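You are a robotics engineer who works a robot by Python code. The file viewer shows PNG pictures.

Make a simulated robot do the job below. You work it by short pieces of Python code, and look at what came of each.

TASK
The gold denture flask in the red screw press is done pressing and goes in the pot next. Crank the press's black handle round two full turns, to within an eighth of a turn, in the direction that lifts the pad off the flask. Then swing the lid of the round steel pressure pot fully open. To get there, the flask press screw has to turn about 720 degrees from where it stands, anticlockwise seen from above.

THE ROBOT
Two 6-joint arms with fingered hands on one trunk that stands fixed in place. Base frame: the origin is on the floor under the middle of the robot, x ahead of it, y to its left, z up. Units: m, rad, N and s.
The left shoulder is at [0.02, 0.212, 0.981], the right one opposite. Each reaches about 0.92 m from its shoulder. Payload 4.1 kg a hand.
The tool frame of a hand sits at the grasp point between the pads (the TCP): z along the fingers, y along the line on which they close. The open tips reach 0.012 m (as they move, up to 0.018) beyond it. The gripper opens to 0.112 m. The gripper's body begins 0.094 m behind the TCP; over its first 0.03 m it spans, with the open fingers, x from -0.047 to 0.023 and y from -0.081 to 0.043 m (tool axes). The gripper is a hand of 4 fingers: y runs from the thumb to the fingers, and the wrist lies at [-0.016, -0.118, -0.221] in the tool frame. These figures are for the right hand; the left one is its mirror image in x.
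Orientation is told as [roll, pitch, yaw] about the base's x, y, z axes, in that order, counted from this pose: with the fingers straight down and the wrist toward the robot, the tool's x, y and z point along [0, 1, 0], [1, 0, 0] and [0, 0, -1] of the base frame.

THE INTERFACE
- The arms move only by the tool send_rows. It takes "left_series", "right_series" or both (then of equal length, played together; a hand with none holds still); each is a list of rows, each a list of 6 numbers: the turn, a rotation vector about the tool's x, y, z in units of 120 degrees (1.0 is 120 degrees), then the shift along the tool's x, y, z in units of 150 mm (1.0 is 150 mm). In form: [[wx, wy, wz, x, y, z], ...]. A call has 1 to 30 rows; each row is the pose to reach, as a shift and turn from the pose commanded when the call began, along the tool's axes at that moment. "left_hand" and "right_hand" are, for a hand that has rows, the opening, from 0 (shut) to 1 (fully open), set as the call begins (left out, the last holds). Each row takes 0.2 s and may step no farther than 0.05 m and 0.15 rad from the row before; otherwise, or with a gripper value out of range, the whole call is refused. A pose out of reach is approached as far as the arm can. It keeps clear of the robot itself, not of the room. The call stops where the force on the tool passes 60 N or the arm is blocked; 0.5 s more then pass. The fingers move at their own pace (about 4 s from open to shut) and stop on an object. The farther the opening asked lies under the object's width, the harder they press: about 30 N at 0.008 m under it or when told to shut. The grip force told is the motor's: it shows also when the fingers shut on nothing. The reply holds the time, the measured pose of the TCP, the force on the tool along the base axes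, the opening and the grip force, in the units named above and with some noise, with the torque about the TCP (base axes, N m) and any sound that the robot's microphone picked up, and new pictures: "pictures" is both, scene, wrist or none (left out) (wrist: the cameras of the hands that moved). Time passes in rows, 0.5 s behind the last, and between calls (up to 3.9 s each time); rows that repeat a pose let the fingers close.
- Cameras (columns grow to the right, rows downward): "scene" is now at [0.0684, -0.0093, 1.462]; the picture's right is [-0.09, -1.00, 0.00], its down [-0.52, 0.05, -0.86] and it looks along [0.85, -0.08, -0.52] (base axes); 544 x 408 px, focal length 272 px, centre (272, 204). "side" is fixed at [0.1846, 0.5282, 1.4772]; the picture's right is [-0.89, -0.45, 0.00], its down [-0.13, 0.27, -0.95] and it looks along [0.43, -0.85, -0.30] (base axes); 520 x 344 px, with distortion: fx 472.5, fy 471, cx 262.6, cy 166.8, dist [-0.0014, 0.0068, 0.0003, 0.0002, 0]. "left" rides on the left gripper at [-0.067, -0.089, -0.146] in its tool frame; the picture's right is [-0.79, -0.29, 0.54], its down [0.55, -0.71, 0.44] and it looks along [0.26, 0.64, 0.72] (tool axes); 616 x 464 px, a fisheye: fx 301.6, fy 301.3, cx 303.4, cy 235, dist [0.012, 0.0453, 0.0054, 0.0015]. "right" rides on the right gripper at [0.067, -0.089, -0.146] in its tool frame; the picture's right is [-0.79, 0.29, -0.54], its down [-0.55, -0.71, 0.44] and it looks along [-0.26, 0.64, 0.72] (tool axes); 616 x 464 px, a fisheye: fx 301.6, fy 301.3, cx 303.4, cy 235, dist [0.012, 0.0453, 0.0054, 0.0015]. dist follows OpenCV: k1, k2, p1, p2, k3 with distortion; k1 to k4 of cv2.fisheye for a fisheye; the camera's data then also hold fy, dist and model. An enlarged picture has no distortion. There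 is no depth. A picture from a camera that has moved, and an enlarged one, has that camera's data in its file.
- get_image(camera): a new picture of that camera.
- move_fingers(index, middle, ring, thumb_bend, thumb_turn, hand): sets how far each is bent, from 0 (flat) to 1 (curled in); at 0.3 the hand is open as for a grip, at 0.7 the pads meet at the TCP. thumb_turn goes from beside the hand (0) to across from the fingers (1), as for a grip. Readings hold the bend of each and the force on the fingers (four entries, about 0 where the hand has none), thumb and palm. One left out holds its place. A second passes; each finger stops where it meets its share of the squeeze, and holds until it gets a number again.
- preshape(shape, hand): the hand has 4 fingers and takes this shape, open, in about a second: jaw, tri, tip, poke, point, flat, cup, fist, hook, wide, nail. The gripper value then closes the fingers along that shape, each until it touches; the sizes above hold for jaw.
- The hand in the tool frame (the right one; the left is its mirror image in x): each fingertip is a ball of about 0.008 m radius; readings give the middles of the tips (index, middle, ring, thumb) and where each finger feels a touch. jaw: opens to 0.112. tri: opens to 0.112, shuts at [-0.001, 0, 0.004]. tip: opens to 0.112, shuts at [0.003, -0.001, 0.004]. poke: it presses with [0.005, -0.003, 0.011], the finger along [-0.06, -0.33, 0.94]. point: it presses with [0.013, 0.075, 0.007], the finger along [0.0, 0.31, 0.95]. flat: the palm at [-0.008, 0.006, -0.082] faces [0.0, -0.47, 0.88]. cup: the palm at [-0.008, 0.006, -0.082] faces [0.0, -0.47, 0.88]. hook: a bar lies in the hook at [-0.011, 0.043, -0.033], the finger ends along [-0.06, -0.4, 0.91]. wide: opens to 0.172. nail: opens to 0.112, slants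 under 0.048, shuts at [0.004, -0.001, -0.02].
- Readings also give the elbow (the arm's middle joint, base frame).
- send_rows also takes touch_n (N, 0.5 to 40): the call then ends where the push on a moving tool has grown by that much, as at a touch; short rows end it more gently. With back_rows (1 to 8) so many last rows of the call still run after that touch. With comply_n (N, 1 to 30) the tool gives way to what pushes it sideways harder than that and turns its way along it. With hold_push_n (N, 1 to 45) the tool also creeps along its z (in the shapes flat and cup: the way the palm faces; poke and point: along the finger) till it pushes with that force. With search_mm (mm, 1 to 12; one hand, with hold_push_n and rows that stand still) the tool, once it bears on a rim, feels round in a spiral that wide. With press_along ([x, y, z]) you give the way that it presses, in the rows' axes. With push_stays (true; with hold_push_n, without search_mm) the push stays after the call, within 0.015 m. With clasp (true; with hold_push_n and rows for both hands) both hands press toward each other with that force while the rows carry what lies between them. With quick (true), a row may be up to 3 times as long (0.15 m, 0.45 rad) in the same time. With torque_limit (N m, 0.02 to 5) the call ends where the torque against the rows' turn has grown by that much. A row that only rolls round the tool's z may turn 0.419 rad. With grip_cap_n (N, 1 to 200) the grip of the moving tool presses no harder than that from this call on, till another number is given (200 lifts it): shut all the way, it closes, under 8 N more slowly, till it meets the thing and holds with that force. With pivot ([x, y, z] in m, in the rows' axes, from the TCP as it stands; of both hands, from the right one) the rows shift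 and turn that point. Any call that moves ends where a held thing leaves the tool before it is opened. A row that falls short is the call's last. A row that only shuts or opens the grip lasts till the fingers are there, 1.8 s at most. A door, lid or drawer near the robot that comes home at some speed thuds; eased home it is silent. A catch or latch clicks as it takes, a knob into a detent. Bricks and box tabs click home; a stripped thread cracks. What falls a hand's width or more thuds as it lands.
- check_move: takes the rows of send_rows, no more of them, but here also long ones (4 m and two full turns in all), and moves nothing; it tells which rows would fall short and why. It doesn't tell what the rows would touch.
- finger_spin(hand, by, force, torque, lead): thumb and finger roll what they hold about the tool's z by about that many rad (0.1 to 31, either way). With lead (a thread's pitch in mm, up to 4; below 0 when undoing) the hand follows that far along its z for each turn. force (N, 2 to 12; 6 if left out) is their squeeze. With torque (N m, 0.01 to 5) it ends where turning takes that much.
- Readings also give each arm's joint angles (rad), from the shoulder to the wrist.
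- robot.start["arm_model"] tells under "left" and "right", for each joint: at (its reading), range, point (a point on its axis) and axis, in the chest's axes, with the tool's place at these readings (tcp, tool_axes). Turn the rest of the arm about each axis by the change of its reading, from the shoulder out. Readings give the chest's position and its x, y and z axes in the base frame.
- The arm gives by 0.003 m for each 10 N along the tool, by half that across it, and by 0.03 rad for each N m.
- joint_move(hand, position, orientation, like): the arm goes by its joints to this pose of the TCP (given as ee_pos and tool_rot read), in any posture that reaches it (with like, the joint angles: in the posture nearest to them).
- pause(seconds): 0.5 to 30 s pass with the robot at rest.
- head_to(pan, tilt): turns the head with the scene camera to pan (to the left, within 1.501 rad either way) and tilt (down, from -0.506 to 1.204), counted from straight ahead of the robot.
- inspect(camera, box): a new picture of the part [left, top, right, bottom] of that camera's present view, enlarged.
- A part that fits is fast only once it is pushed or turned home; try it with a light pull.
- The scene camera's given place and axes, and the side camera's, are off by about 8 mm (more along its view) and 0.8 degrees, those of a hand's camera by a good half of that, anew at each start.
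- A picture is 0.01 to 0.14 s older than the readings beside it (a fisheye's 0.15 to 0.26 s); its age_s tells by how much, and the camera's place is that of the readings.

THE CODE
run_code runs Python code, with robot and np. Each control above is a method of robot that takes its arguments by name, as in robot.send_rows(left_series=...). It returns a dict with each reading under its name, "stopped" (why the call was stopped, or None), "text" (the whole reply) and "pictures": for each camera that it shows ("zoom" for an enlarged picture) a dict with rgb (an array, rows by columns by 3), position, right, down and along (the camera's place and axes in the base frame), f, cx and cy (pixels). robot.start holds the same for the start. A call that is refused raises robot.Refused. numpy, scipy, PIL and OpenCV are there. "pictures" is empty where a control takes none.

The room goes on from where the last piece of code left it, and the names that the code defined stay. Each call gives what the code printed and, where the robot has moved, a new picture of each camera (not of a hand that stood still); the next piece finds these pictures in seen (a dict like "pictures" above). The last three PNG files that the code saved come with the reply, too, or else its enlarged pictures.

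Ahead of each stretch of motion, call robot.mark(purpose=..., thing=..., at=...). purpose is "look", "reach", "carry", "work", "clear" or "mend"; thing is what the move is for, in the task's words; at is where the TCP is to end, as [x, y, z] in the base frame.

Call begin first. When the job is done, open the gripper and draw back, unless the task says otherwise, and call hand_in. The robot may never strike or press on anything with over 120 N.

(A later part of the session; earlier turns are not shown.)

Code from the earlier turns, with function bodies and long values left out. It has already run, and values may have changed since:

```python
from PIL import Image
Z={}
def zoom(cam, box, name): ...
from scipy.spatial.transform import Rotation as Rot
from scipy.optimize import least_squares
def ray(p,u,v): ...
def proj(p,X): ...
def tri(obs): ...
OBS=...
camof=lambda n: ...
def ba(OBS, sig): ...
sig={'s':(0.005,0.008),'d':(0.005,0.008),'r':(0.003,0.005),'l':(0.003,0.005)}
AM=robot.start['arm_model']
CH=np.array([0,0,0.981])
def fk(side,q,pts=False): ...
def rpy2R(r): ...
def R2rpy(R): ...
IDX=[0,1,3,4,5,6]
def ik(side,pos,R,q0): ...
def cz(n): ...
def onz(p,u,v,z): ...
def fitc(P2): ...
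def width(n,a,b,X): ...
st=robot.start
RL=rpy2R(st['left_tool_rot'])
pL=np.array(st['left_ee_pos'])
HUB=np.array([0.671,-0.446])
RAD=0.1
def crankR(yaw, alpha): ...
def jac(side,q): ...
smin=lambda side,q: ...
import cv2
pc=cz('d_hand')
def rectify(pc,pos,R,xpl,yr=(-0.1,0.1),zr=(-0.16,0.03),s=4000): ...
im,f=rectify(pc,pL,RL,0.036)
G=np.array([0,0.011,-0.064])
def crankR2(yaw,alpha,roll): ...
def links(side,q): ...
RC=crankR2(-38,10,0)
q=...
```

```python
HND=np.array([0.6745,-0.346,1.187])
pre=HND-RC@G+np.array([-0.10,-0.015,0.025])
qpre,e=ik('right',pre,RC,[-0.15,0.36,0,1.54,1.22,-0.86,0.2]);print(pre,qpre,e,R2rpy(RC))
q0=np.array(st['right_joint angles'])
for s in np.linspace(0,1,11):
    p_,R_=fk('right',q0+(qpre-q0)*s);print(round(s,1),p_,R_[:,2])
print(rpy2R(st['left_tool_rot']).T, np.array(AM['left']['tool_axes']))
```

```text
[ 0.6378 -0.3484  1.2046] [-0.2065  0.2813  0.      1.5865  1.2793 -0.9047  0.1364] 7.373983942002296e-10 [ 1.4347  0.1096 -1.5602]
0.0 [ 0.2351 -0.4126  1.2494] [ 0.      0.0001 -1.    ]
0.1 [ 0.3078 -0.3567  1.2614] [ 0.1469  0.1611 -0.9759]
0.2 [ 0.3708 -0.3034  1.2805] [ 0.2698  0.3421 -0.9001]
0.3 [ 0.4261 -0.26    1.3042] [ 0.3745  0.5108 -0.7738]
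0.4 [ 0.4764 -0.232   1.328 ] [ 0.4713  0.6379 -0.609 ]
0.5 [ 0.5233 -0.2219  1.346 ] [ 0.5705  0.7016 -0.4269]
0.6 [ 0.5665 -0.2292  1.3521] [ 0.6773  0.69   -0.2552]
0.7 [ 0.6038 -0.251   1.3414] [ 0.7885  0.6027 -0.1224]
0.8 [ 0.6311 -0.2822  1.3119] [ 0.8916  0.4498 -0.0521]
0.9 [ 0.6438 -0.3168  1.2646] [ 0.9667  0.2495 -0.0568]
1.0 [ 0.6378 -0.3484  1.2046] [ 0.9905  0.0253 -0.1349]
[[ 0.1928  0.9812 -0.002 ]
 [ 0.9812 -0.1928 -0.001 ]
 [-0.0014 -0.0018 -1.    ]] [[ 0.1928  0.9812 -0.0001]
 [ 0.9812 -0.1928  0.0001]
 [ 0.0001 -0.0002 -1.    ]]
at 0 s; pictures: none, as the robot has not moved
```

```python
def show(r,side):
    print({k.replace(side+'_',''):v for k,v in r.items() if k.startswith(side) or k in('stopped','time_s')})
robot.mark(purpose='reach',thing="the press's black handle",at=list(HND-RC@G))
r=robot.preshape(shape='hook',hand='right');show(r,'right')
r=robot.joint_move(hand='right',position=list(pre),orientation=list(R2rpy(RC)),like=list(qpre));print(r['text'])
```

```text
{'stopped': None, 'time_s': 1.6, 'ee_pos': [0.2357, -0.4117, 1.2492], 'tool_rot': [-0.001, -0.002, 0.001], 'contact_force': [0.9, -0.6, -0.5], 'torque': [-0.01, -0.02, -0.01], 'gripper_width': 0.0403, 'grip_force': 0.0, 'shape': 'hook', 'bend': [0.42, 0.37, 0.43, 0.75, 0.13], 'finger forces': [0.1, 0.0, 0.0, 0.0, 0.1, 0.0], 'fingertips': [[0.0111, 0.0504, -0.0053], [-0.0108, 0.0547, 0.0012], [-0.0336, 0.0458, -0.006], [0.0534, 0.0544, -0.0461]], 'joint angles': [-0.23, -0.463, 0.0, 1.55, -0.419, 1.456, 0.031], 'elbow': [-0.11, -0.3588, 1.2967]}
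time_s: 5.0
left_ee_pos: [0.3127, 0.0756, 1.2481]
left_tool_rot: [-0.002, 0.001, -0.194]
left_contact_force: [-0.1, 0.6, 0.0]
left_torque: [-0.01, 0.01, 0.02]
left_gripper_width: 0.1117
left_grip_force: 0.1
left_shape: jaw
left_bend: [0.3, 0.3, 0.3, 0.3, 0.97]
left_finger forces: [0.2, 0.0, 0.0, 0.1, 0.0, 0.0]
left_fingertips: [[-0.0115, 0.062, 0.0037], [0.0104, 0.0635, 0.0038], [0.0334, 0.064, 0.0001], [-0.0005, -0.0645, 0.0019]]
left_joint angles: [-1.124, -0.026, 0.0, 1.672, -0.66, 1.405, 0.897]
left_elbow: [0.0307, 0.3153, 1.3403]
right_ee_pos: [0.6382, -0.3479, 1.2036]
right_tool_rot: [1.438, 0.108, -1.56]
right_contact_force: [0.4, 0.2, -0.2]
right_torque: [0.0, -0.01, 0.0]
right_gripper_width: 0.0403
right_grip_force: 0.1
right_shape: hook
right_bend: [0.45, 0.4, 0.45, 0.75, 0.13]
right_finger forces: [0.1, 0.0, 0.0, 0.0, 0.1, 0.0]
right_fingertips: [[0.0119, 0.0457, -0.0067], [-0.0113, 0.05, 0.0002], [-0.0328, 0.0437, -0.0061], [0.0536, 0.0539, -0.0464]]
right_joint angles: [-0.208, 0.281, 0.0, 1.59, 1.271, -0.906, 0.145]
right_elbow: [0.1554, -0.3036, 1.3156]
chest position: [0.0004, -0.0006, 0.9803]
chest axes: [[1.0, 0.0, -0.0001], [0.0, 1.0, -0.0001], [0.0001, 0.0001, 1.0]]
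head pan, tilt: [-0.094, 0.545]
at 5 s; pictures: scene, right, side
```

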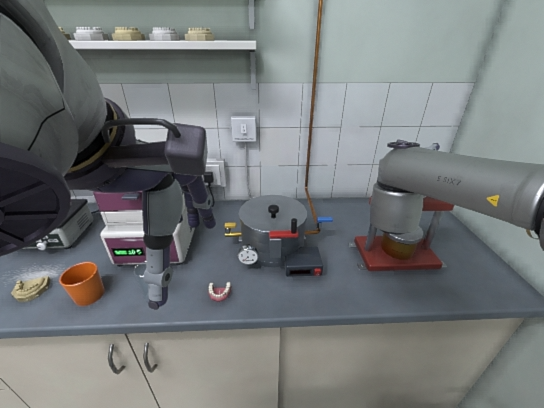

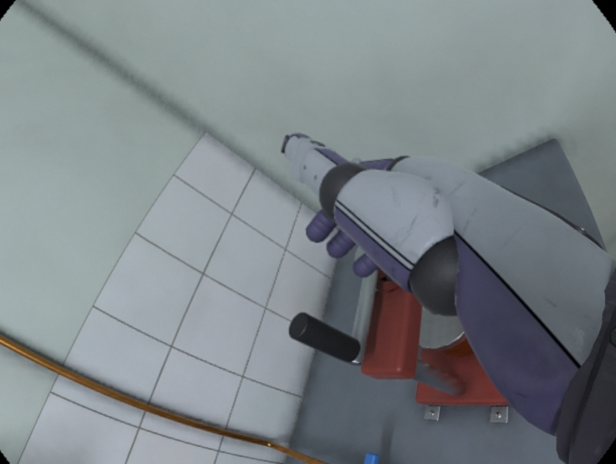

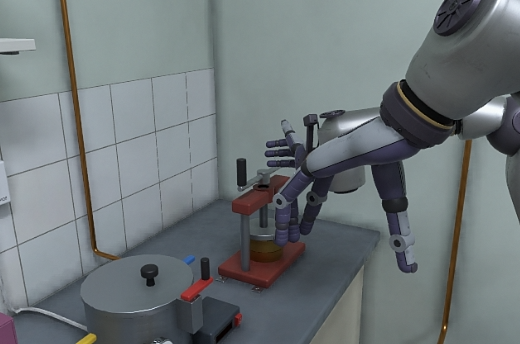

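```python
r1=r
zoom('right',[270,260,530,440],'r_h1')
zoom('side',[225,100,385,210],'d_h1')
zoom('scene',[350,130,470,250],'s_h1')
```

```text
r_h1 {'position': array([ 0.5002, -0.271 ,  1.299 ]), 'right': array([-0.6359, -0.2151, -0.7412]), 'down': array([ 0.3494,  0.776 , -0.525 ]), 'along': array([ 0.6882, -0.5928, -0.4183]), 'f': 517.8, 'cx': 66.9, 'cy': 37.6, 'age_s': 0.227, 'rgb': (616, 616, 3)}
d_h1 {'position': array([0.1846, 0.5282, 1.4772]), 'right': array([-0.8934, -0.4493,  0.    ]), 'down': array([-0.1348,  0.268 , -0.9539]), 'along': array([ 0.4286, -0.8522, -0.3   ]), 'f': 1485.1, 'cx': 126.6, 'cy': 210.5, 'age_s': 0.03, 'rgb': (347, 520, 3)}
s_h1 {'position': array([ 0.0685, -0.0091,  1.462 ]), 'right': array([-0.094 , -0.9956,  0.0001]), 'down': array([-0.5155,  0.0486, -0.8555]), 'along': array([ 0.8517, -0.0805, -0.5178]), 'f': 925.2, 'cx': -197.2, 'cy': 251.6, 'age_s': 0.031, 'rgb': (408, 544, 3)}
at 5 s; pictures: r_h1.png, d_h1.png, s_h1.png
```

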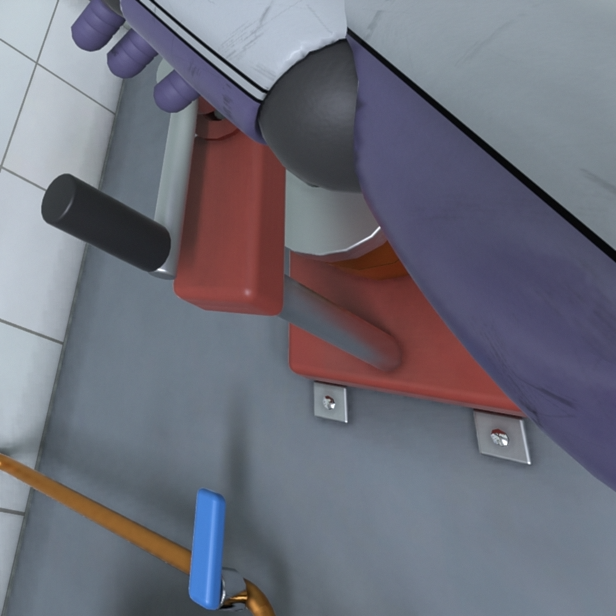

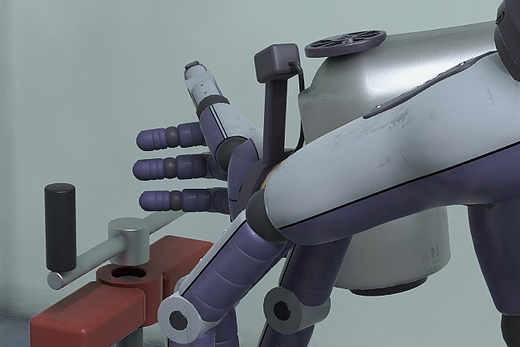

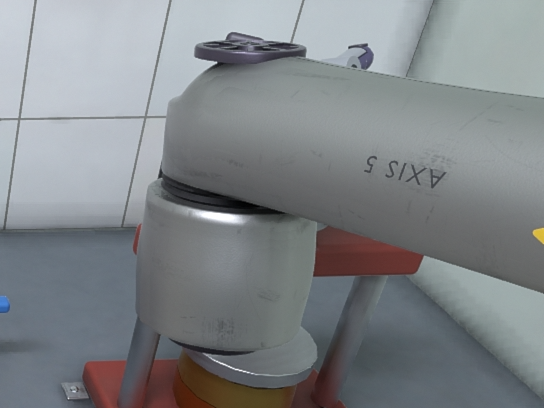

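```python
OBS['htop'].update({'r_h1':(58,198),'d_h1':(60,187)})
OBS['hbot'].update({'r_h1':(157,249),'d_h1':(62,267)})
OBS['bolt1'].update({'r_h1':(329,402)});OBS['bolt2'].update({'r_h1':(499,437)})
OBS['hub'].update({'d_h1':(128,223)});OBS['barn'].update({'d_h1':(55,280)})
# hand-camera errors live in the camera's own frame; fingertips give known points
def corr(p,c):
    B=np.array([p['right'],p['down'],p['along']]).T
    R=B@Rot.from_rotvec(c[3:]).as_matrix()
    q=dict(p);q['position']=np.array(p['position'])+B@c[:3];q['right'],q['down'],q['along']=R.T
    return q
def tips(r,side): return np.array(r[side+'_ee_pos'])+np.array(r[side+'_fingertips'])@rpy2R(r[side+'_tool_rot']).T
T1=tips(r1,'right');TL=tips(st,'left')
for n,T in [('d_h1',T1),('r_h1',T1),('d_hand',TL)]:
    print(n,[proj(Z[n],t).round(0) for t in T])
KNOWN=[('d_h1',T1[0],(146,139)),('d_h1',T1[1],(143,169)),('d_h1',T1[2],(149,201)),
       ('r_h1',T1[0],(90,32)),('r_h1',T1[1],(125,61)),('r_h1',T1[2],(171,96)),
       ('d_hand',TL[2],(124,270)),('d_hand',TL[1],(147,264)),('d_hand',TL[0],(169,249))]
def ba(OBS,sig,KNOWN):
    cams=sorted(sig); names=list(OBS)
    x0=np.concatenate([np.zeros(6*len(cams))]+[tri(OBS[k])[0] for k in names])
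    def res(x):
        r=[];C={c:x[6*i:6*i+6] for i,c in enumerate(cams)}
        cc={n:corr(Z[n],C[n[0]]) for n in set([n for k in names for n in OBS[k]]+[k[0] for k in KNOWN])}
        for c in cams: r+=list(C[c][:3]/sig[c][0])+list(C[c][3:]/sig[c][1])
        for j,k in enumerate(names):
            X=x[6*len(cams)+3*j:][:3]
            for n,uv in OBS[k].items(): r+=list((proj(cc[n],X)-uv)/1.5)
        for n,X,uv in KNOWN: r+=list((proj(cc[n],X)-uv)/3)
        return np.array(r)
    s=least_squares(res,x0);sd=np.sqrt(np.diag(np.linalg.inv(s.jac.T@s.jac)))
    C={c:s.x[6*i:6*i+6] for i,c in enumerate(cams)}
    P={k:s.x[6*len(cams)+3*j:][:3] for j,k in enumerate(names)}
    for j,k in enumerate(names): print(k,P[k],sd[6*len(cams)+3*j:][:3])
    print(C,s.cost,s.fun[-2*len(KNOWN):]*3)
    return C,P
C,P=ba(OBS,sig,KNOWN)
L=links('right',r1['right_joint angles']);ax=(L['wrist']-L['f1']);ax/=np.linalg.norm(ax);print(L,ax)
e1=np.cross(ax,[1,0,0]);e1/=np.linalg.norm(e1);e2=np.cross(ax,e1)
for n in ['d_h1','s_h1']:
    im=np.array(Z[n]['rgb']).astype(np.uint8).copy();im=cv2.resize(im,None,fx=2,fy=2)
    for d,rad,col in [(0.045,0.04,(255,0,0)),(0.055,0.028,(0,255,0))]:
        for a in np.linspace(0,6.28,40):
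            u=proj(cz(n),L['wrist']+ax*d+rad*(e1*np.cos(a)+e2*np.sin(a)));cv2.circle(im,tuple((u*2).astype(int).tolist()),1,col,-1)
    Image.fromarray(im).save('o_'+n+'.png')
```

```text
d_h1 [array([146., 134.]), array([142., 166.]), array([148., 197.]), array([197.,  73.])]
r_h1 [array([84., 29.]), array([121.,  60.]), array([168.,  94.]), array([  59., -115.])]
d_hand [array([164., 242.]), array([142., 254.]), array([119., 261.]), array([357., 308.])]
htop [ 0.6726 -0.3434  1.1826] [0.0015 0.0011 0.0012]
hbot [ 0.6725 -0.3439  1.1231] [0.0015 0.0011 0.0013]
hub [ 0.6697 -0.4439  1.126 ] [0.0017 0.0013 0.0014]
barn [ 0.6745 -0.3353  1.1146] [0.0016 0.0012 0.0014]
barf [ 0.6645 -0.5542  1.1154] [0.0036 0.0037 0.0025]
bolt1 [ 0.7234 -0.3238  0.8825] [0.002  0.0012 0.0023]
bolt2 [ 0.6256 -0.3193  0.8831] [0.0016 0.0012 0.0021]
padc [ 0.6699 -0.4445  0.9805] [0.0021 0.0015 0.0021]
ktop [ 0.7133 -0.0656  1.0445] [0.0021 0.0013 0.0017]
kbase [ 0.7143 -0.0649  1.0125] [0.0021 0.0014 0.0018]
ltop [ 0.6218 -0.1095  1.0641] [0.0017 0.0013 0.0015]
gauge [0.6284 0.0134 0.9403] [0.0025 0.0016 0.0025]
sw [ 0.5928 -0.1783  0.9003] [0.0018 0.0013 0.0021]
bolt1b [ 0.724  -0.3239  0.8822] [0.0023 0.0015 0.0024]
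{'d': array([-0.0043, -0.0065,  0.0039, -0.0048,  0.0054,  0.0031]), 'l': array([ 0.002 ,  0.0019,  0.0064, -0.0043, -0.0037,  0.0059]), 'r': array([-0.0028, -0.0019, -0.0008, -0.0054, -0.0007,  0.006 ]), 's': array([-0.005 ,  0.0038, -0.0046, -0.0097, -0.0054, -0.0064])} 31.459937966526628 [-2.4799 -2.905  -3.3058 -1.3377 -2.8875 -2.3529  1.8562 -1.0779  3.5424  0.467   3.7817 -1.392  -1.9601 -0.9396 -1.7939 -3.0976 -1.5943 -0.3395]
{'elbow': array([ 0.1552, -0.3043,  1.3173]), 'f0': array([ 0.2497, -0.2884,  1.3317]), 'f1': array([ 0.4281, -0.2337,  1.2916]), 'wrist': array([ 0.4147, -0.2345,  1.2305]), 'fl': array([ 0.4705, -0.2749,  1.2187])} [-0.2154 -0.0137 -0.9764]
at 5 s; pictures: o_d_h1.png, o_s_h1.png
```

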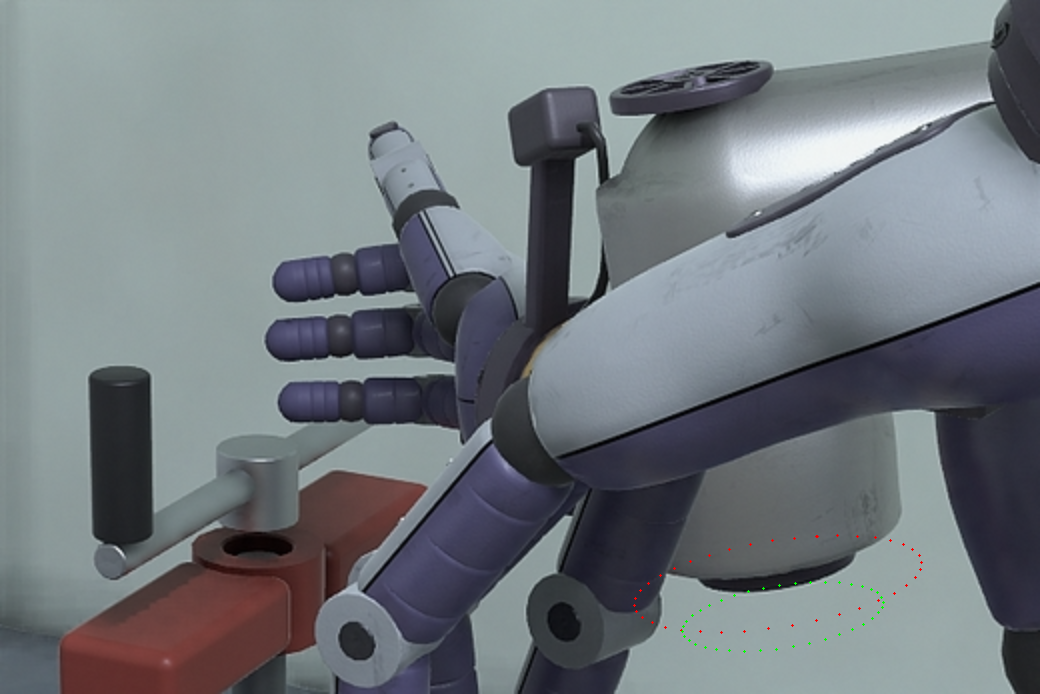

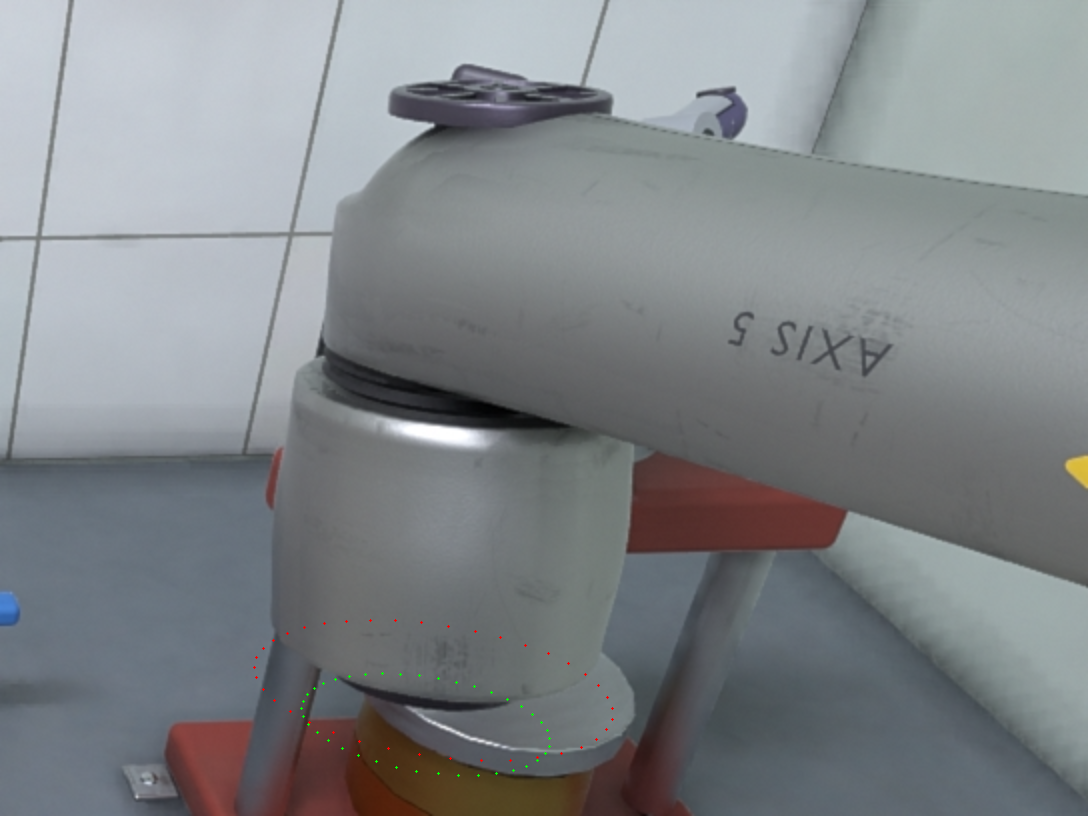

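```python
HUB=np.array([0.6697,-0.4439]);HND=np.array([0.6725,-0.3438,1.181])
CMD={'right':(pre.copy(),RC.copy()),'left':(pL.copy(),RL.copy())}
def mkrows(side,poses):
    p0,Rc=CMD[side]
    return [list(np.r_[Rot.from_matrix(Rc.T@R).as_rotvec()/np.radians(120),Rc.T@(p-p0)/0.15]) for p,R in poses]
def send(right=None,left=None,**kw):
    a={}
    if right is not None:a['right_series']=mkrows('right',right)
    if left is not None:a['left_series']=mkrows('left',left)
    r=robot.send_rows(**a,**kw)
    for side,ps in(('right',right),('left',left)):
        if ps is None: continue
        if r['stopped']: CMD[side]=(np.array(r[side+'_ee_pos']),rpy2R(r[side+'_tool_rot']))
        else: CMD[side]=(ps[-1][0].copy(),ps[-1][1].copy())
        show(r,side);print('cmd',CMD[side][0],R2rpy(CMD[side][1]))
    print([l for l in r['text'].split('\n') if not l.startswith(('left_','right_','chest','head','time_s'))])
    return r
def check(right=None,left=None):
    a={}
    if right is not None:a['right_series']=mkrows('right',right)
    if left is not None:a['left_series']=mkrows('left',left)
    r=robot.check_move(**a);print(r['text']);return r
TH0=np.arctan2(*(HND[:2]-HUB)[::-1]);print(np.degrees(TH0))
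cpose=lambda th,g=G:(np.r_[HUB+RAD*np.array([np.cos(th),np.sin(th)]),HND[2]]-RC@g,RC)
goal=HND-RC@G
ss=lambda s:s*s*(3-2*s)
path=[]
for s in np.linspace(0,1,10)[1:]:
    d=goal-pre;path.append((pre+d*np.array([ss(s),ss(s),ss(min(1,s*1.1))]),RC))
c=check(right=path+[cpose(TH0+t) for t in np.linspace(0,2*np.pi,19)[1:]])
```

```text
88.39773865372902
every row is in reach
right fingertips at the last pose, as now bent (base frame): [[0.731, -0.378, 1.18], [0.735, -0.381, 1.157], [0.726, -0.372, 1.137], [0.698, -0.392, 1.227]]
at 5 s; pictures: scene, side
```

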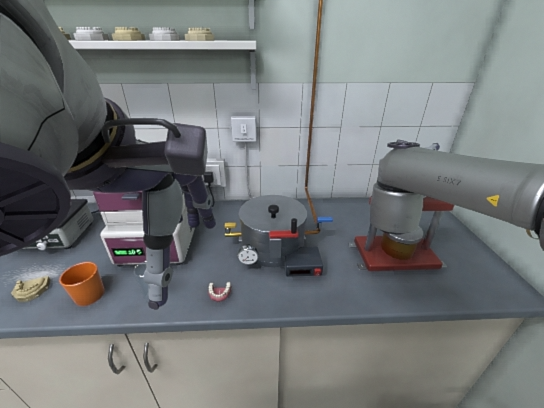

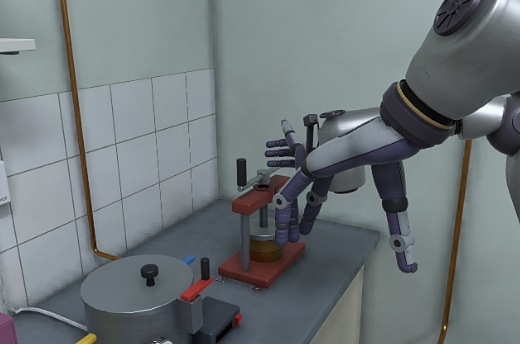

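```python
robot.mark(purpose='reach',thing="the press's black handle",at=list(goal))
r=send(right=path)
zoom('side',[200,120,320,200],'d_h2')
```

```text
{'stopped': None, 'time_s': 7.3, 'ee_pos': [0.7364, -0.3303, 1.1736], 'tool_rot': [1.438, 0.108, -1.56], 'contact_force': [0.5, -1.2, -0.4], 'torque': [-0.03, -0.02, 0.01], 'gripper_width': 0.0403, 'grip_force': 0.1, 'shape': 'hook', 'bend': [0.45, 0.4, 0.45, 0.75, 0.13], 'finger forces': [0.0, 0.0, 0.0, 0.1, 0.1, 0.0], 'fingertips': [[0.0119, 0.0457, -0.0067], [-0.0113, 0.05, 0.0002], [-0.0328, 0.0437, -0.0061], [0.0536, 0.0539, -0.0464]], 'joint angles': [-0.175, 0.565, 0.0, 1.237, 1.311, -0.855, 0.07], 'elbow': [0.2438, -0.2739, 1.2734], "right joints allow a turn about the tool's z of": [1.396, -4.189]}
cmd [ 0.7358 -0.3312  1.1736] [ 1.4347  0.1096 -1.5602]
["right joints allow a turn about the tool's z of: [1.396, -4.189]"]
d_h2 {'position': array([0.1846, 0.5282, 1.4772]), 'right': array([-0.8934, -0.4493,  0.    ]), 'down': array([-0.1348,  0.268 , -0.9539]), 'along': array([ 0.4286, -0.8522, -0.3   ]), 'f': 2041.5, 'cx': 271.1, 'cy': 202.8, 'age_s': 0.031, 'rgb': (347, 520, 3)}
at 7 s; pictures: scene, right, side, d_h2.png
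```

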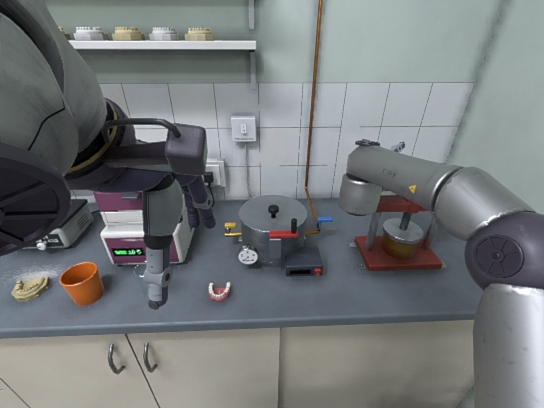

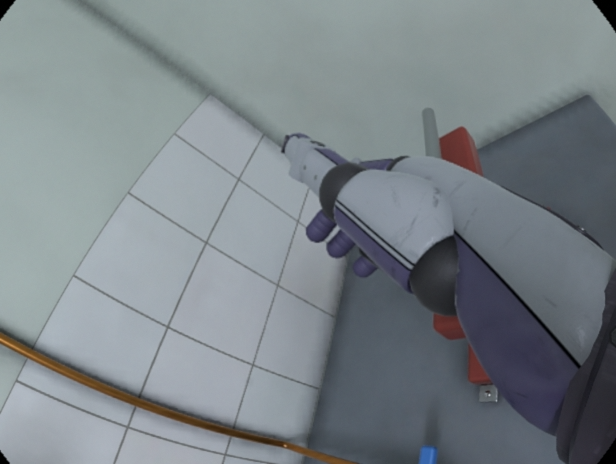

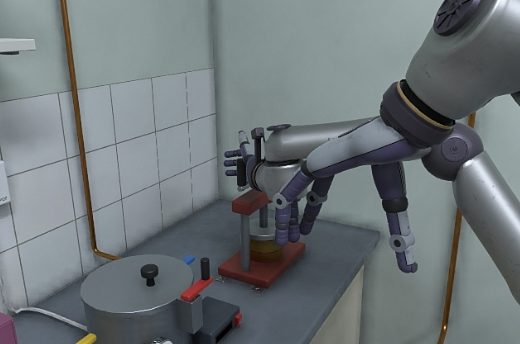

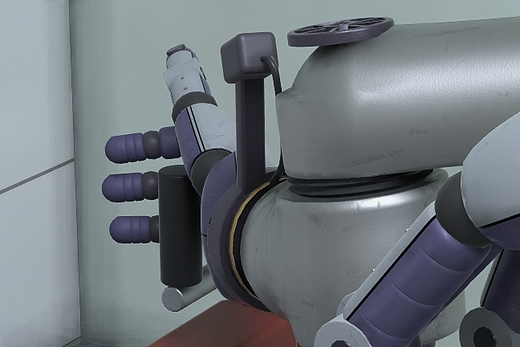

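```python
r=send(right=[(goal,RC)],right_hand=0.0,grip_cap_n=8)
zoom('side',[200,120,320,200],'d_h2')
```

```text
{'stopped': None, 'time_s': 9.4, 'ee_pos': [0.7354, -0.3314, 1.1748], 'tool_rot': [1.441, 0.106, -1.555], 'contact_force': [-0.1, -3.5, 0.6], 'mean force': [0.12, -1.23, -0.16], 'torque': [-0.04, -0.02, 0.15], 'gripper_width': 0.0057, 'grip_force': 8.2, 'shape': 'hook', 'bend': [0.9, 0.88, 0.86, 0.8, 0.13], 'finger forces': [0.1, 0.1, 3.9, 0.0, 0.0, 0.1], 'fingertips': [[0.0071, -0.0068, -0.0379], [-0.0108, -0.0081, -0.0327], [-0.0275, -0.0092, -0.0356], [0.0459, 0.0569, -0.0465]], 'touch': [None, None, [-0.0337, 0.0276, -0.0581], None], 'joint angles': [-0.173, 0.564, 0.0, 1.239, 1.306, -0.85, 0.072], 'elbow': [0.2438, -0.2739, 1.2734], "right joints allow a turn about the tool's z of": [1.396, -4.189]}
cmd [ 0.7358 -0.3312  1.1736] [ 1.4347  0.1096 -1.5602]
["right joints allow a turn about the tool's z of: [1.396, -4.189]"]
d_h2 {'position': array([0.1846, 0.5282, 1.4772]), 'right': array([-0.8934, -0.4493,  0.    ]), 'down': array([-0.1348,  0.268 , -0.9539]), 'along': array([ 0.4286, -0.8522, -0.3   ]), 'f': 2041.5, 'cx': 271.1, 'cy': 202.8, 'age_s': 0.039, 'rgb': (347, 520, 3)}
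at 9 s; pictures: scene, right, side, d_h2.png
```

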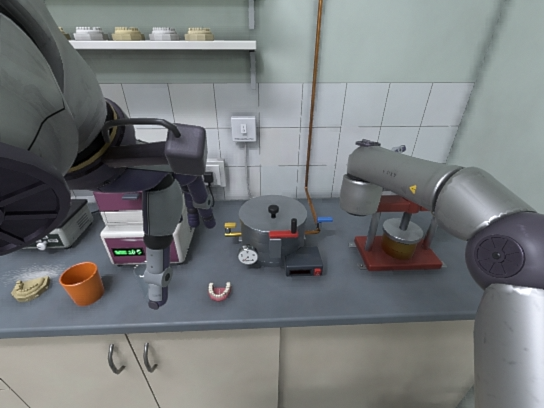

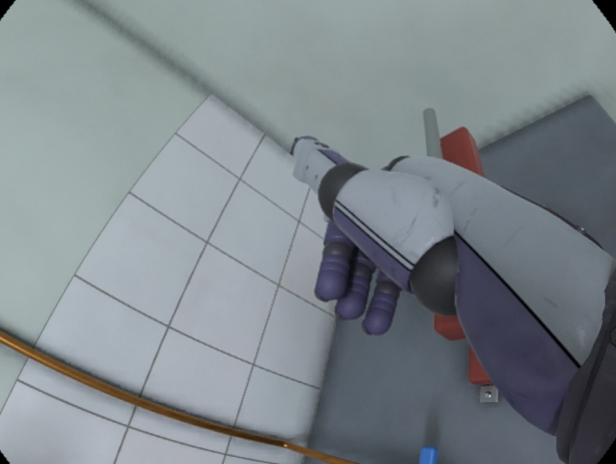

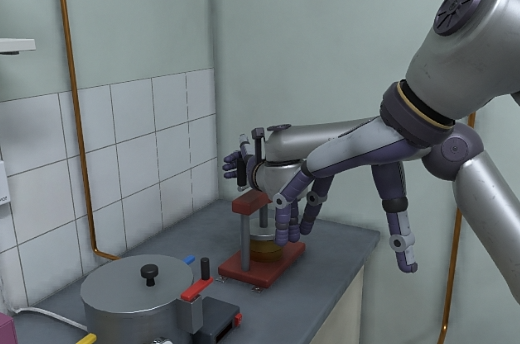

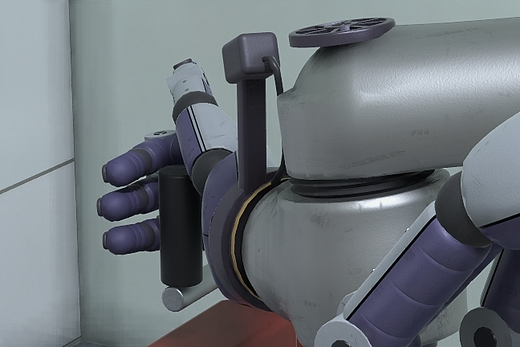

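```python
r=robot.get_image(camera='right');print(r['text']);print(r.keys())
```

```text
taken
dict_keys(['stopped', 'text', 'taken', 'pictures'])
at 9 s; pictures: none, as the robot has not moved
```

```python
zoom('right',[280,190,440,350],'r_f')
zoom('side',[210,135,290,195],'d_f')
```

```text
r_f {'position': array([ 0.5994, -0.2543,  1.2679]), 'right': array([-0.6341, -0.2198, -0.7413]), 'down': array([ 0.3466,  0.7763, -0.5266]), 'along': array([ 0.6913, -0.5908, -0.4161]), 'f': 1045.3, 'cx': 84.8, 'cy': 167.9, 'age_s': 0.235, 'rgb': (616, 616, 3)}
d_f {'position': array([0.1846, 0.5282, 1.4772]), 'right': array([-0.8934, -0.4493,  0.    ]), 'down': array([-0.1348,  0.268 , -0.9539]), 'along': array([ 0.4286, -0.8522, -0.3   ]), 'f': 2721.0, 'cx': 332.4, 'cy': 183.5, 'age_s': 0.039, 'rgb': (347, 520, 3)}
at 9 s; pictures: r_f.png, d_f.png
```

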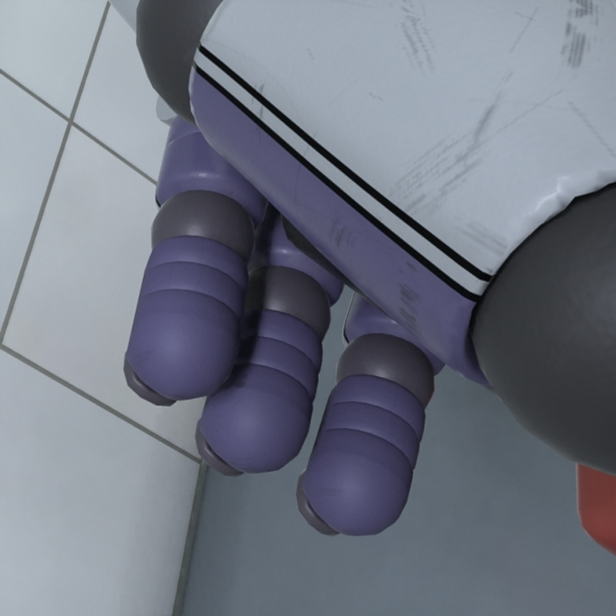

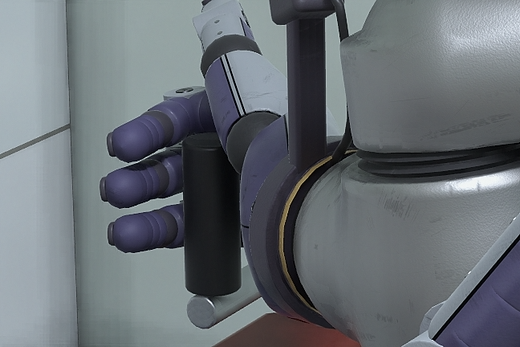

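```python
def tric(obs):
    A=np.zeros((3,3));b=np.zeros(3)
    for n,(u,v) in obs.items():
        o,d=ray(cz(n),u,v); M=np.eye(3)-np.outer(d,d);A+=M;b+=M@o
    X=np.linalg.solve(A,b)
    return X,max(np.linalg.norm(np.cross(X-ray(cz(n),*uv)[0],ray(cz(n),*uv)[1])) for n,uv in obs.items())
pm=np.array([0.7354,-0.3314,1.1748]);Rm=rpy2R([1.441,0.106,-1.555])
for k,o in {'itip':{'r_f':(182,344),'d_f':(128,143)},'idip':{'r_f':(202,238),'d_f':(160,128)},
 'mtip':{'r_f':(256,418),'d_f':(121,189)},'mdip':{'r_f':(281,312),'d_f':(151,178)},
 'rtip':{'r_f':(355,483),'d_f':(129,233)},'rdip':{'r_f':(385,381),'d_f':(162,228)}}.items():
    X,e=tric(o);print(k,Rm.T@(X-pm),round(e,4))
for z in [1.183,1.17,1.147,1.125]: print('handle',Rm.T@(np.r_[HND[:2],z]-pm))
o,d=ray(cz('d_f'),185,92);ot=Rm.T@(o-pm);dt=Rm.T@d
for x in[0.02,0.023,0.026]:print('ipip',ot+dt*(x-ot[0])/dt[0])
X,e=tric({'r_f':(590,325),'d_f':(262,148)});print('thumb ball',Rm.T@(X-pm),e)
```

```text
itip [ 0.0041 -0.0071 -0.0347] 0.0025
idip [ 0.0079  0.0074 -0.0402] 0.0032
mtip [-0.0139 -0.0076 -0.03  ] 0.0023
mdip [-0.0128  0.0105 -0.0328] 0.0026
rtip [-0.0308 -0.0102 -0.0334] 0.002
rdip [-0.0321  0.0079 -0.0368] 0.0028
handle [ 0.0011  0.0105 -0.0638]
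handle [-0.0117  0.0118 -0.0621]
handle [-0.0344  0.0143 -0.0591]
handle [-0.0561  0.0166 -0.0563]
ipip [ 0.02    0.0038 -0.0568]
ipip [ 0.023  -0.0179 -0.0689]
ipip [ 0.026  -0.0397 -0.081 ]
thumb ball [ 0.0043 -0.0281 -0.1005] 0.0035083449258610953
at 9 s; pictures: none, as the robot has not moved
```

```python
G=np.array([0,0.005,-0.067]);HND[2]=1.178
goal=HND-RC@G
robot.mark(purpose='reach',thing="the press's black handle",at=list(goal))
r=send(right=[((CMD['right'][0]+goal)/2,RC),(goal,RC)])
r=robot.move_fingers(index=1,middle=1,ring=1,thumb_bend=0.48,thumb_turn=1,hand='right');show(r,'right')
zoom('side',[210,135,290,195],'d_f')
```

```text
{'stopped': 'stopped in row 2 (right hand): the held thing left the tool; the commanded pose is now the measured one', 'time_s': 10.4, 'ee_pos': [0.738, -0.3346, 1.1705], 'tool_rot': [1.438, 0.107, -1.56], 'contact_force': [-0.3, -0.1, 0.0], 'torque': [-0.01, 0.02, 0.0], 'gripper_width': 0.0035, 'grip_force': 8.1, 'shape': 'hook', 'bend': [0.93, 0.91, 0.88, 0.8, 0.13], 'finger forces': [0.1, 0.2, 0.0, 0.0, 0.0, 0.1], 'fingertips': [[0.0058, -0.0091, -0.0435], [-0.0113, -0.0103, -0.0392], [-0.0271, -0.0121, -0.0385], [0.0428, 0.0577, -0.0478]], 'joint angles': [-0.162, 0.571, 0.0, 1.232, 1.306, -0.843, 0.073], 'elbow': [0.2481, -0.2796, 1.2684], "right joints allow a turn about the tool's z of": [1.222, -4.189]}
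cmd [ 0.738  -0.3346  1.1705] [ 1.438  0.107 -1.56 ]
["right joints allow a turn about the tool's z of: [1.222, -4.189]", 'stopped in row 2 (right hand): the held thing left the tool; the commanded pose is now the measured one']
{'stopped': None, 'time_s': 11.7, 'ee_pos': [0.7382, -0.3349, 1.1705], 'tool_rot': [1.438, 0.105, -1.555], 'contact_force': [0.8, -1.2, -0.4], 'mean force': [0.2, -0.38, -0.16], 'torque': [-0.05, -0.01, 0.07], 'gripper_width': 0.0672, 'grip_force': 0.9, 'shape': 'fingers', 'bend': [0.96, 0.94, 0.91, 0.84, 0.14], 'finger forces': [0.1, 0.1, 1.7, 0.0, 0.0, 0.0], 'fingertips': [[0.0061, -0.0172, -0.045], [-0.0113, -0.0185, -0.0405], [-0.0278, -0.018, -0.0414], [0.0548, 0.0496, -0.0462]], 'touch': [None, None, [-0.0333, 0.023, -0.0594], None], 'joint angles': [-0.161, 0.569, 0.0, 1.232, 1.302, -0.841, 0.075], 'elbow': [0.2481, -0.2796, 1.2684]}
d_f {'position': array([0.1846, 0.5282, 1.4772]), 'right': array([-0.8934, -0.4493,  0.    ]), 'down': array([-0.1348,  0.268 , -0.9539]), 'along': array([ 0.4286, -0.8522, -0.3   ]), 'f': 2721.0, 'cx': 332.4, 'cy': 183.5, 'age_s': 0.044, 'rgb': (347, 520, 3)}
at 12 s; pictures: scene, right, side, d_f.png
```

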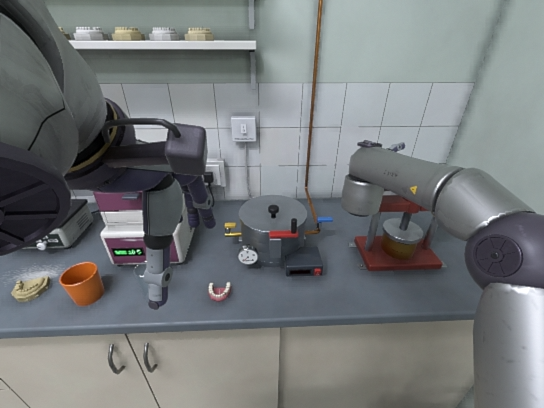

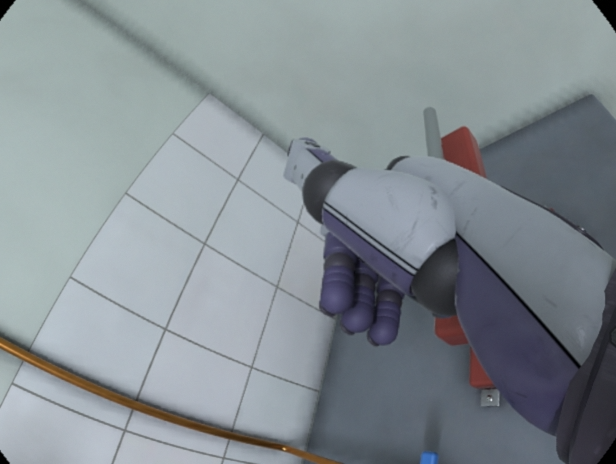

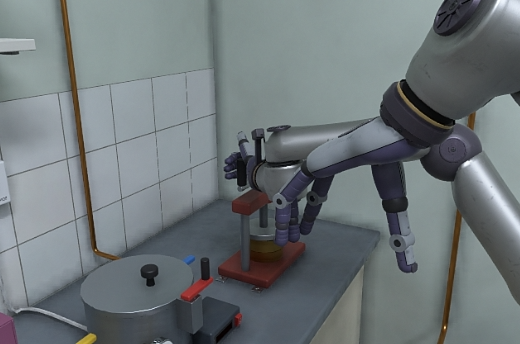

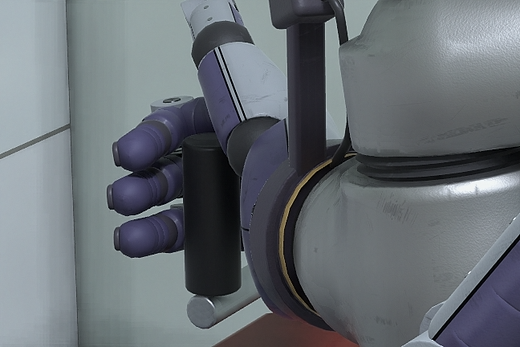

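```python
r=robot.pause(seconds=0.5);show(r,'right')
```

```text
{'stopped': None, 'time_s': 12.2, 'ee_pos': [0.7382, -0.3349, 1.1705], 'tool_rot': [1.438, 0.105, -1.555], 'contact_force': [1.0, -1.1, -1.0], 'mean force': [0.58, -1.37, -0.46], 'torque': [-0.04, -0.02, 0.12], 'gripper_width': 0.07, 'grip_force': 1.1, 'shape': 'fingers', 'bend': [0.98, 0.97, 0.91, 0.84, 0.14], 'finger forces': [0.0, 0.1, 1.9, 0.0, 0.0, 0.0], 'fingertips': [[0.0053, -0.0196, -0.0486], [-0.0109, -0.0202, -0.0445], [-0.0278, -0.018, -0.0414], [0.0635, 0.0437, -0.0445]], 'touch': [None, None, [-0.0327, 0.023, -0.0587], None], 'joint angles': [-0.161, 0.569, 0.0, 1.232, 1.302, -0.84, 0.075], 'elbow': [0.2481, -0.2796, 1.2684]}
at 12 s; pictures: scene, side
```

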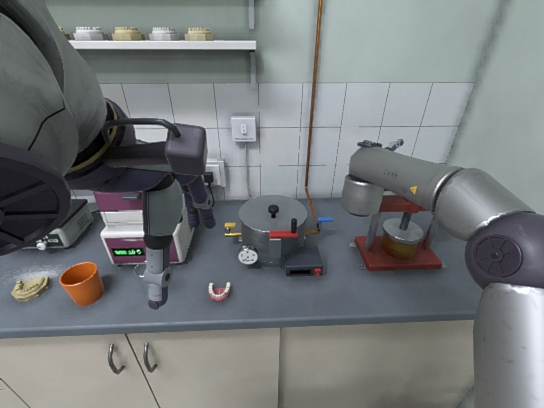

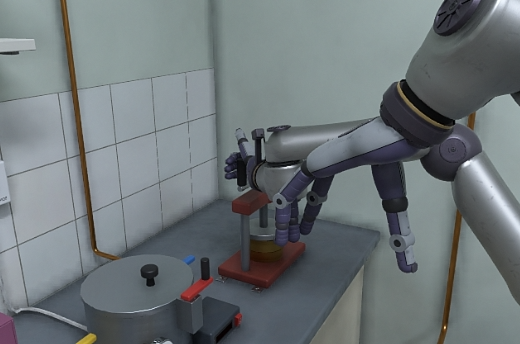

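```python
r=robot.pause(seconds=3);show(r,'right')
```

```text
{'stopped': None, 'time_s': 15.2, 'ee_pos': [0.7383, -0.3349, 1.1705], 'tool_rot': [1.438, 0.105, -1.553], 'contact_force': [1.1, -1.8, -0.6], 'mean force': [1.01, -2.21, -0.07], 'torque': [-0.06, 0.01, 0.2], 'gripper_width': 0.0784, 'grip_force': 1.5, 'shape': 'fingers', 'bend': [1.0, 1.0, 0.91, 0.6, 0.17], 'finger forces': [0.4, 1.1, 1.8, 0.0, 0.1, 0.1], 'fingertips': [[0.0064, -0.0214, -0.0511], [-0.0101, -0.0239, -0.05], [-0.028, -0.0163, -0.0415], [0.0985, -0.0068, -0.0474]], 'touch': [[0.006, 0.0193, -0.0614], [-0.0118, 0.0211, -0.0582], [-0.0326, 0.0227, -0.0582], None], 'joint angles': [-0.161, 0.569, 0.0, 1.234, 1.302, -0.838, 0.075], 'elbow': [0.2481, -0.2796, 1.2684]}
at 15 s; pictures: scene, right, side
```

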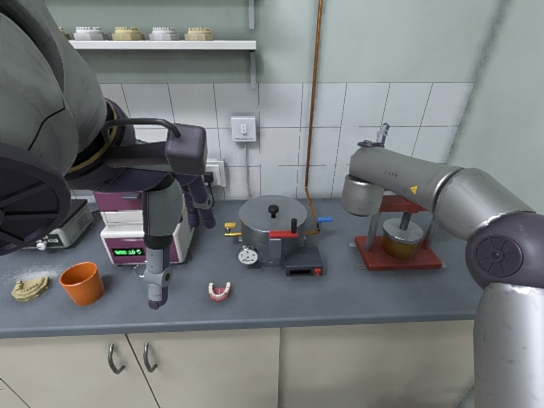

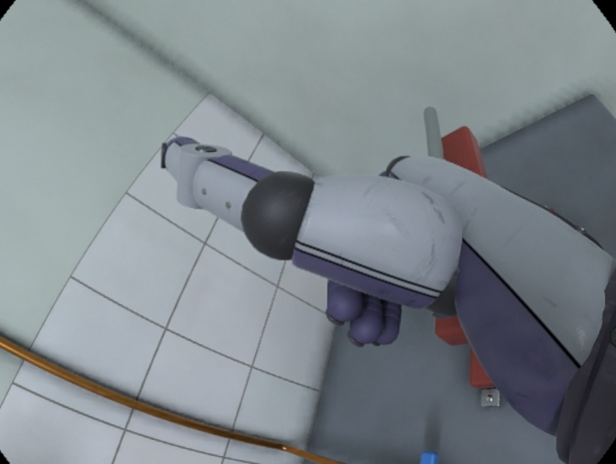

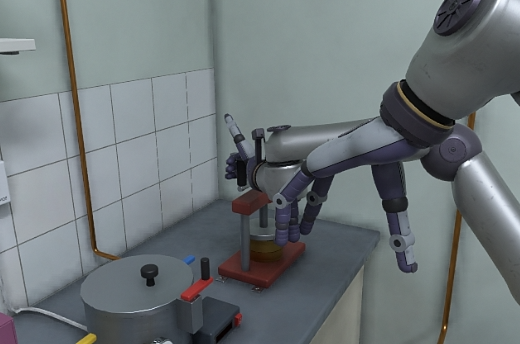

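```python
for i in range(5):
    r=robot.pause(seconds=2);print(r['time_s'],r['right_bend'],r['right_fingertips'][3],r['right_finger forces'])
    if r['right_bend'][4]>0.9: break
show(r,'right')
zoom('side',[205,130,295,197],'d_f')
```

```text
17.2 [1.0, 0.99, 0.91, 0.49, 0.2] [0.0996, -0.0237, -0.0473] [0.3, 0.8, 1.9, 0.0, 0.0, 0.0]
19.2 [1.0, 1.0, 0.91, 0.5, 0.22] [0.0963, -0.026, -0.0415] [0.2, 2.1, 1.3, 0.1, 0.1, 0.0]
21.2 [1.0, 1.0, 0.91, 0.34, 0.45] [0.0814, -0.0408, -0.0256] [0.3, 2.5, 1.3, 0.0, 0.0, 0.1]
23.2 [1.0, 1.0, 0.91, 0.34, 0.8] [0.041, -0.056, -0.0032] [0.4, 0.6, 1.8, 0.0, 0.0, 0.1]
25.2 [1.0, 0.99, 0.91, 0.34, 1.0] [-0.0003, -0.0599, 0.0026] [0.3, 0.7, 1.7, 0.0, 0.0, 0.1]
{'stopped': None, 'time_s': 25.2, 'ee_pos': [0.7383, -0.3349, 1.1705], 'tool_rot': [1.438, 0.105, -1.553], 'contact_force': [1.0, -2.0, -0.2], 'mean force': [1.18, -2.51, 0.06], 'torque': [-0.05, -0.04, 0.11], 'gripper_width': 0.0515, 'grip_force': 1.1, 'shape': 'fingers', 'bend': [1.0, 0.99, 0.91, 0.34, 1.0], 'finger forces': [0.3, 0.7, 1.7, 0.0, 0.0, 0.1], 'fingertips': [[0.0064, -0.0214, -0.0511], [-0.011, -0.0235, -0.0475], [-0.028, -0.0163, -0.0415], [-0.0003, -0.0599, 0.0026]], 'touch': [[0.0058, 0.0199, -0.0609], [-0.0112, 0.0213, -0.058], [-0.0333, 0.0224, -0.0585], None], 'joint angles': [-0.159, 0.569, 0.0, 1.234, 1.302, -0.838, 0.073], 'elbow': [0.2481, -0.2796, 1.2684]}
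d_f {'position': array([0.1846, 0.5282, 1.4772]), 'right': array([-0.8934, -0.4493,  0.    ]), 'down': array([-0.1348,  0.268 , -0.9539]), 'along': array([ 0.4286, -0.8522, -0.3   ]), 'f': 2436.2, 'cx': 325.0, 'cy': 190.3, 'age_s': 0.035, 'rgb': (347, 520, 3)}
at 25 s; pictures: scene, right, side, d_f.png
```

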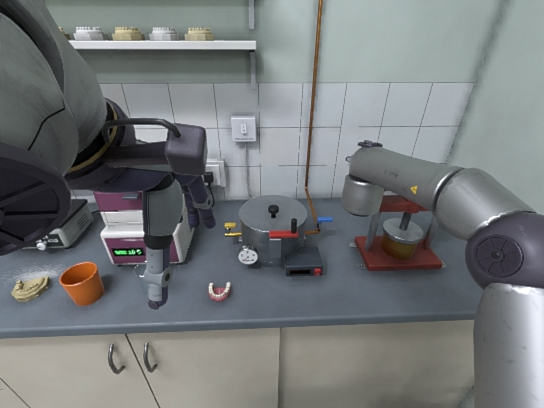

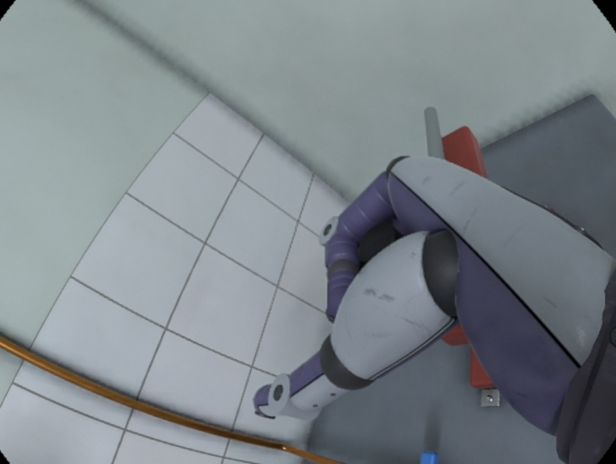

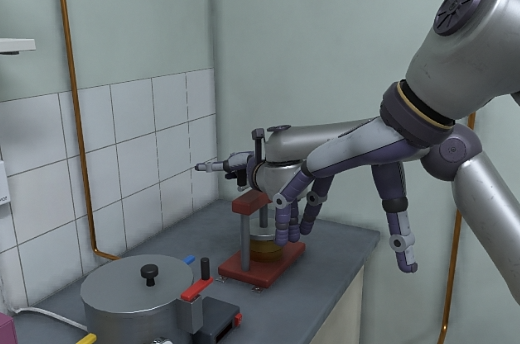

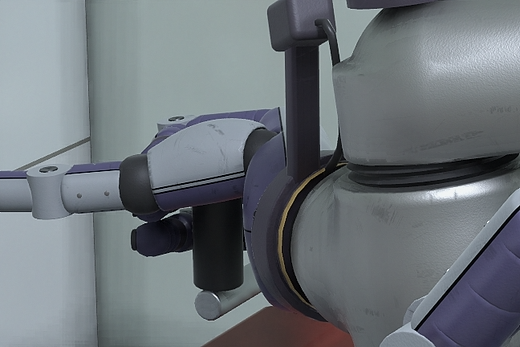

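```python
G0=RC.T@(HND-CMD['right'][0]);G1=np.array([0,-0.003,-0.071]);print(G0)
robot.mark(purpose='work',thing="the press's black handle",at=list(cpose(TH0,G1)[0]))
angs=np.linspace(0,30,11)[1:]
path=[cpose(TH0+np.radians(a),G0+(G1-G0)*min(1,a/15)) for a in angs]
r=send(right=path,grip_cap_n=200,touch_n=35)
zoom('side',[205,120,325,210],'d_f')
```

```text
[-0.0006  0.0076 -0.0661]
{'stopped': None, 'time_s': 27.8, 'ee_pos': [0.694, -0.3564, 1.169], 'tool_rot': [1.44, 0.108, -1.559], 'contact_force': [3.0, 0.9, 1.1], 'torque': [0.0, -0.01, -0.04], 'gripper_width': 0.0406, 'grip_force': 1.2, 'shape': 'fingers', 'bend': [1.0, 0.99, 0.92, 0.41, 1.0], 'finger forces': [0.5, 0.9, 1.3, 0.1, 0.1, 0.1], 'fingertips': [[0.0049, -0.0227, -0.0484], [-0.0103, -0.0253, -0.0489], [-0.0275, -0.0174, -0.0425], [0.0, -0.0388, 0.0029]], 'touch': [[0.0059, -0.0056, -0.0526], [-0.0121, -0.0045, -0.051], [-0.0302, 0.0008, -0.0481], None], 'joint angles': [-0.143, 0.445, 0.0, 1.447, 1.218, -0.853, 0.195], 'elbow': [0.2084, -0.2959, 1.2905], "right joints allow a turn about the tool's z of": [1.222, -4.363]}
cmd [ 0.6925 -0.3571  1.1681] [ 1.4347  0.1096 -1.5602]
["right joints allow a turn about the tool's z of: [1.222, -4.363]"]
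d_f {'position': array([0.1846, 0.5282, 1.4772]), 'right': array([-0.8934, -0.4493,  0.    ]), 'down': array([-0.1348,  0.268 , -0.9539]), 'along': array([ 0.4286, -0.8522, -0.3   ]), 'f': 1814.9, 'cx': 250.7, 'cy': 180.2, 'age_s': 0.047, 'rgb': (347, 520, 3)}
at 28 s; pictures: scene, right, side, d_f.png
```

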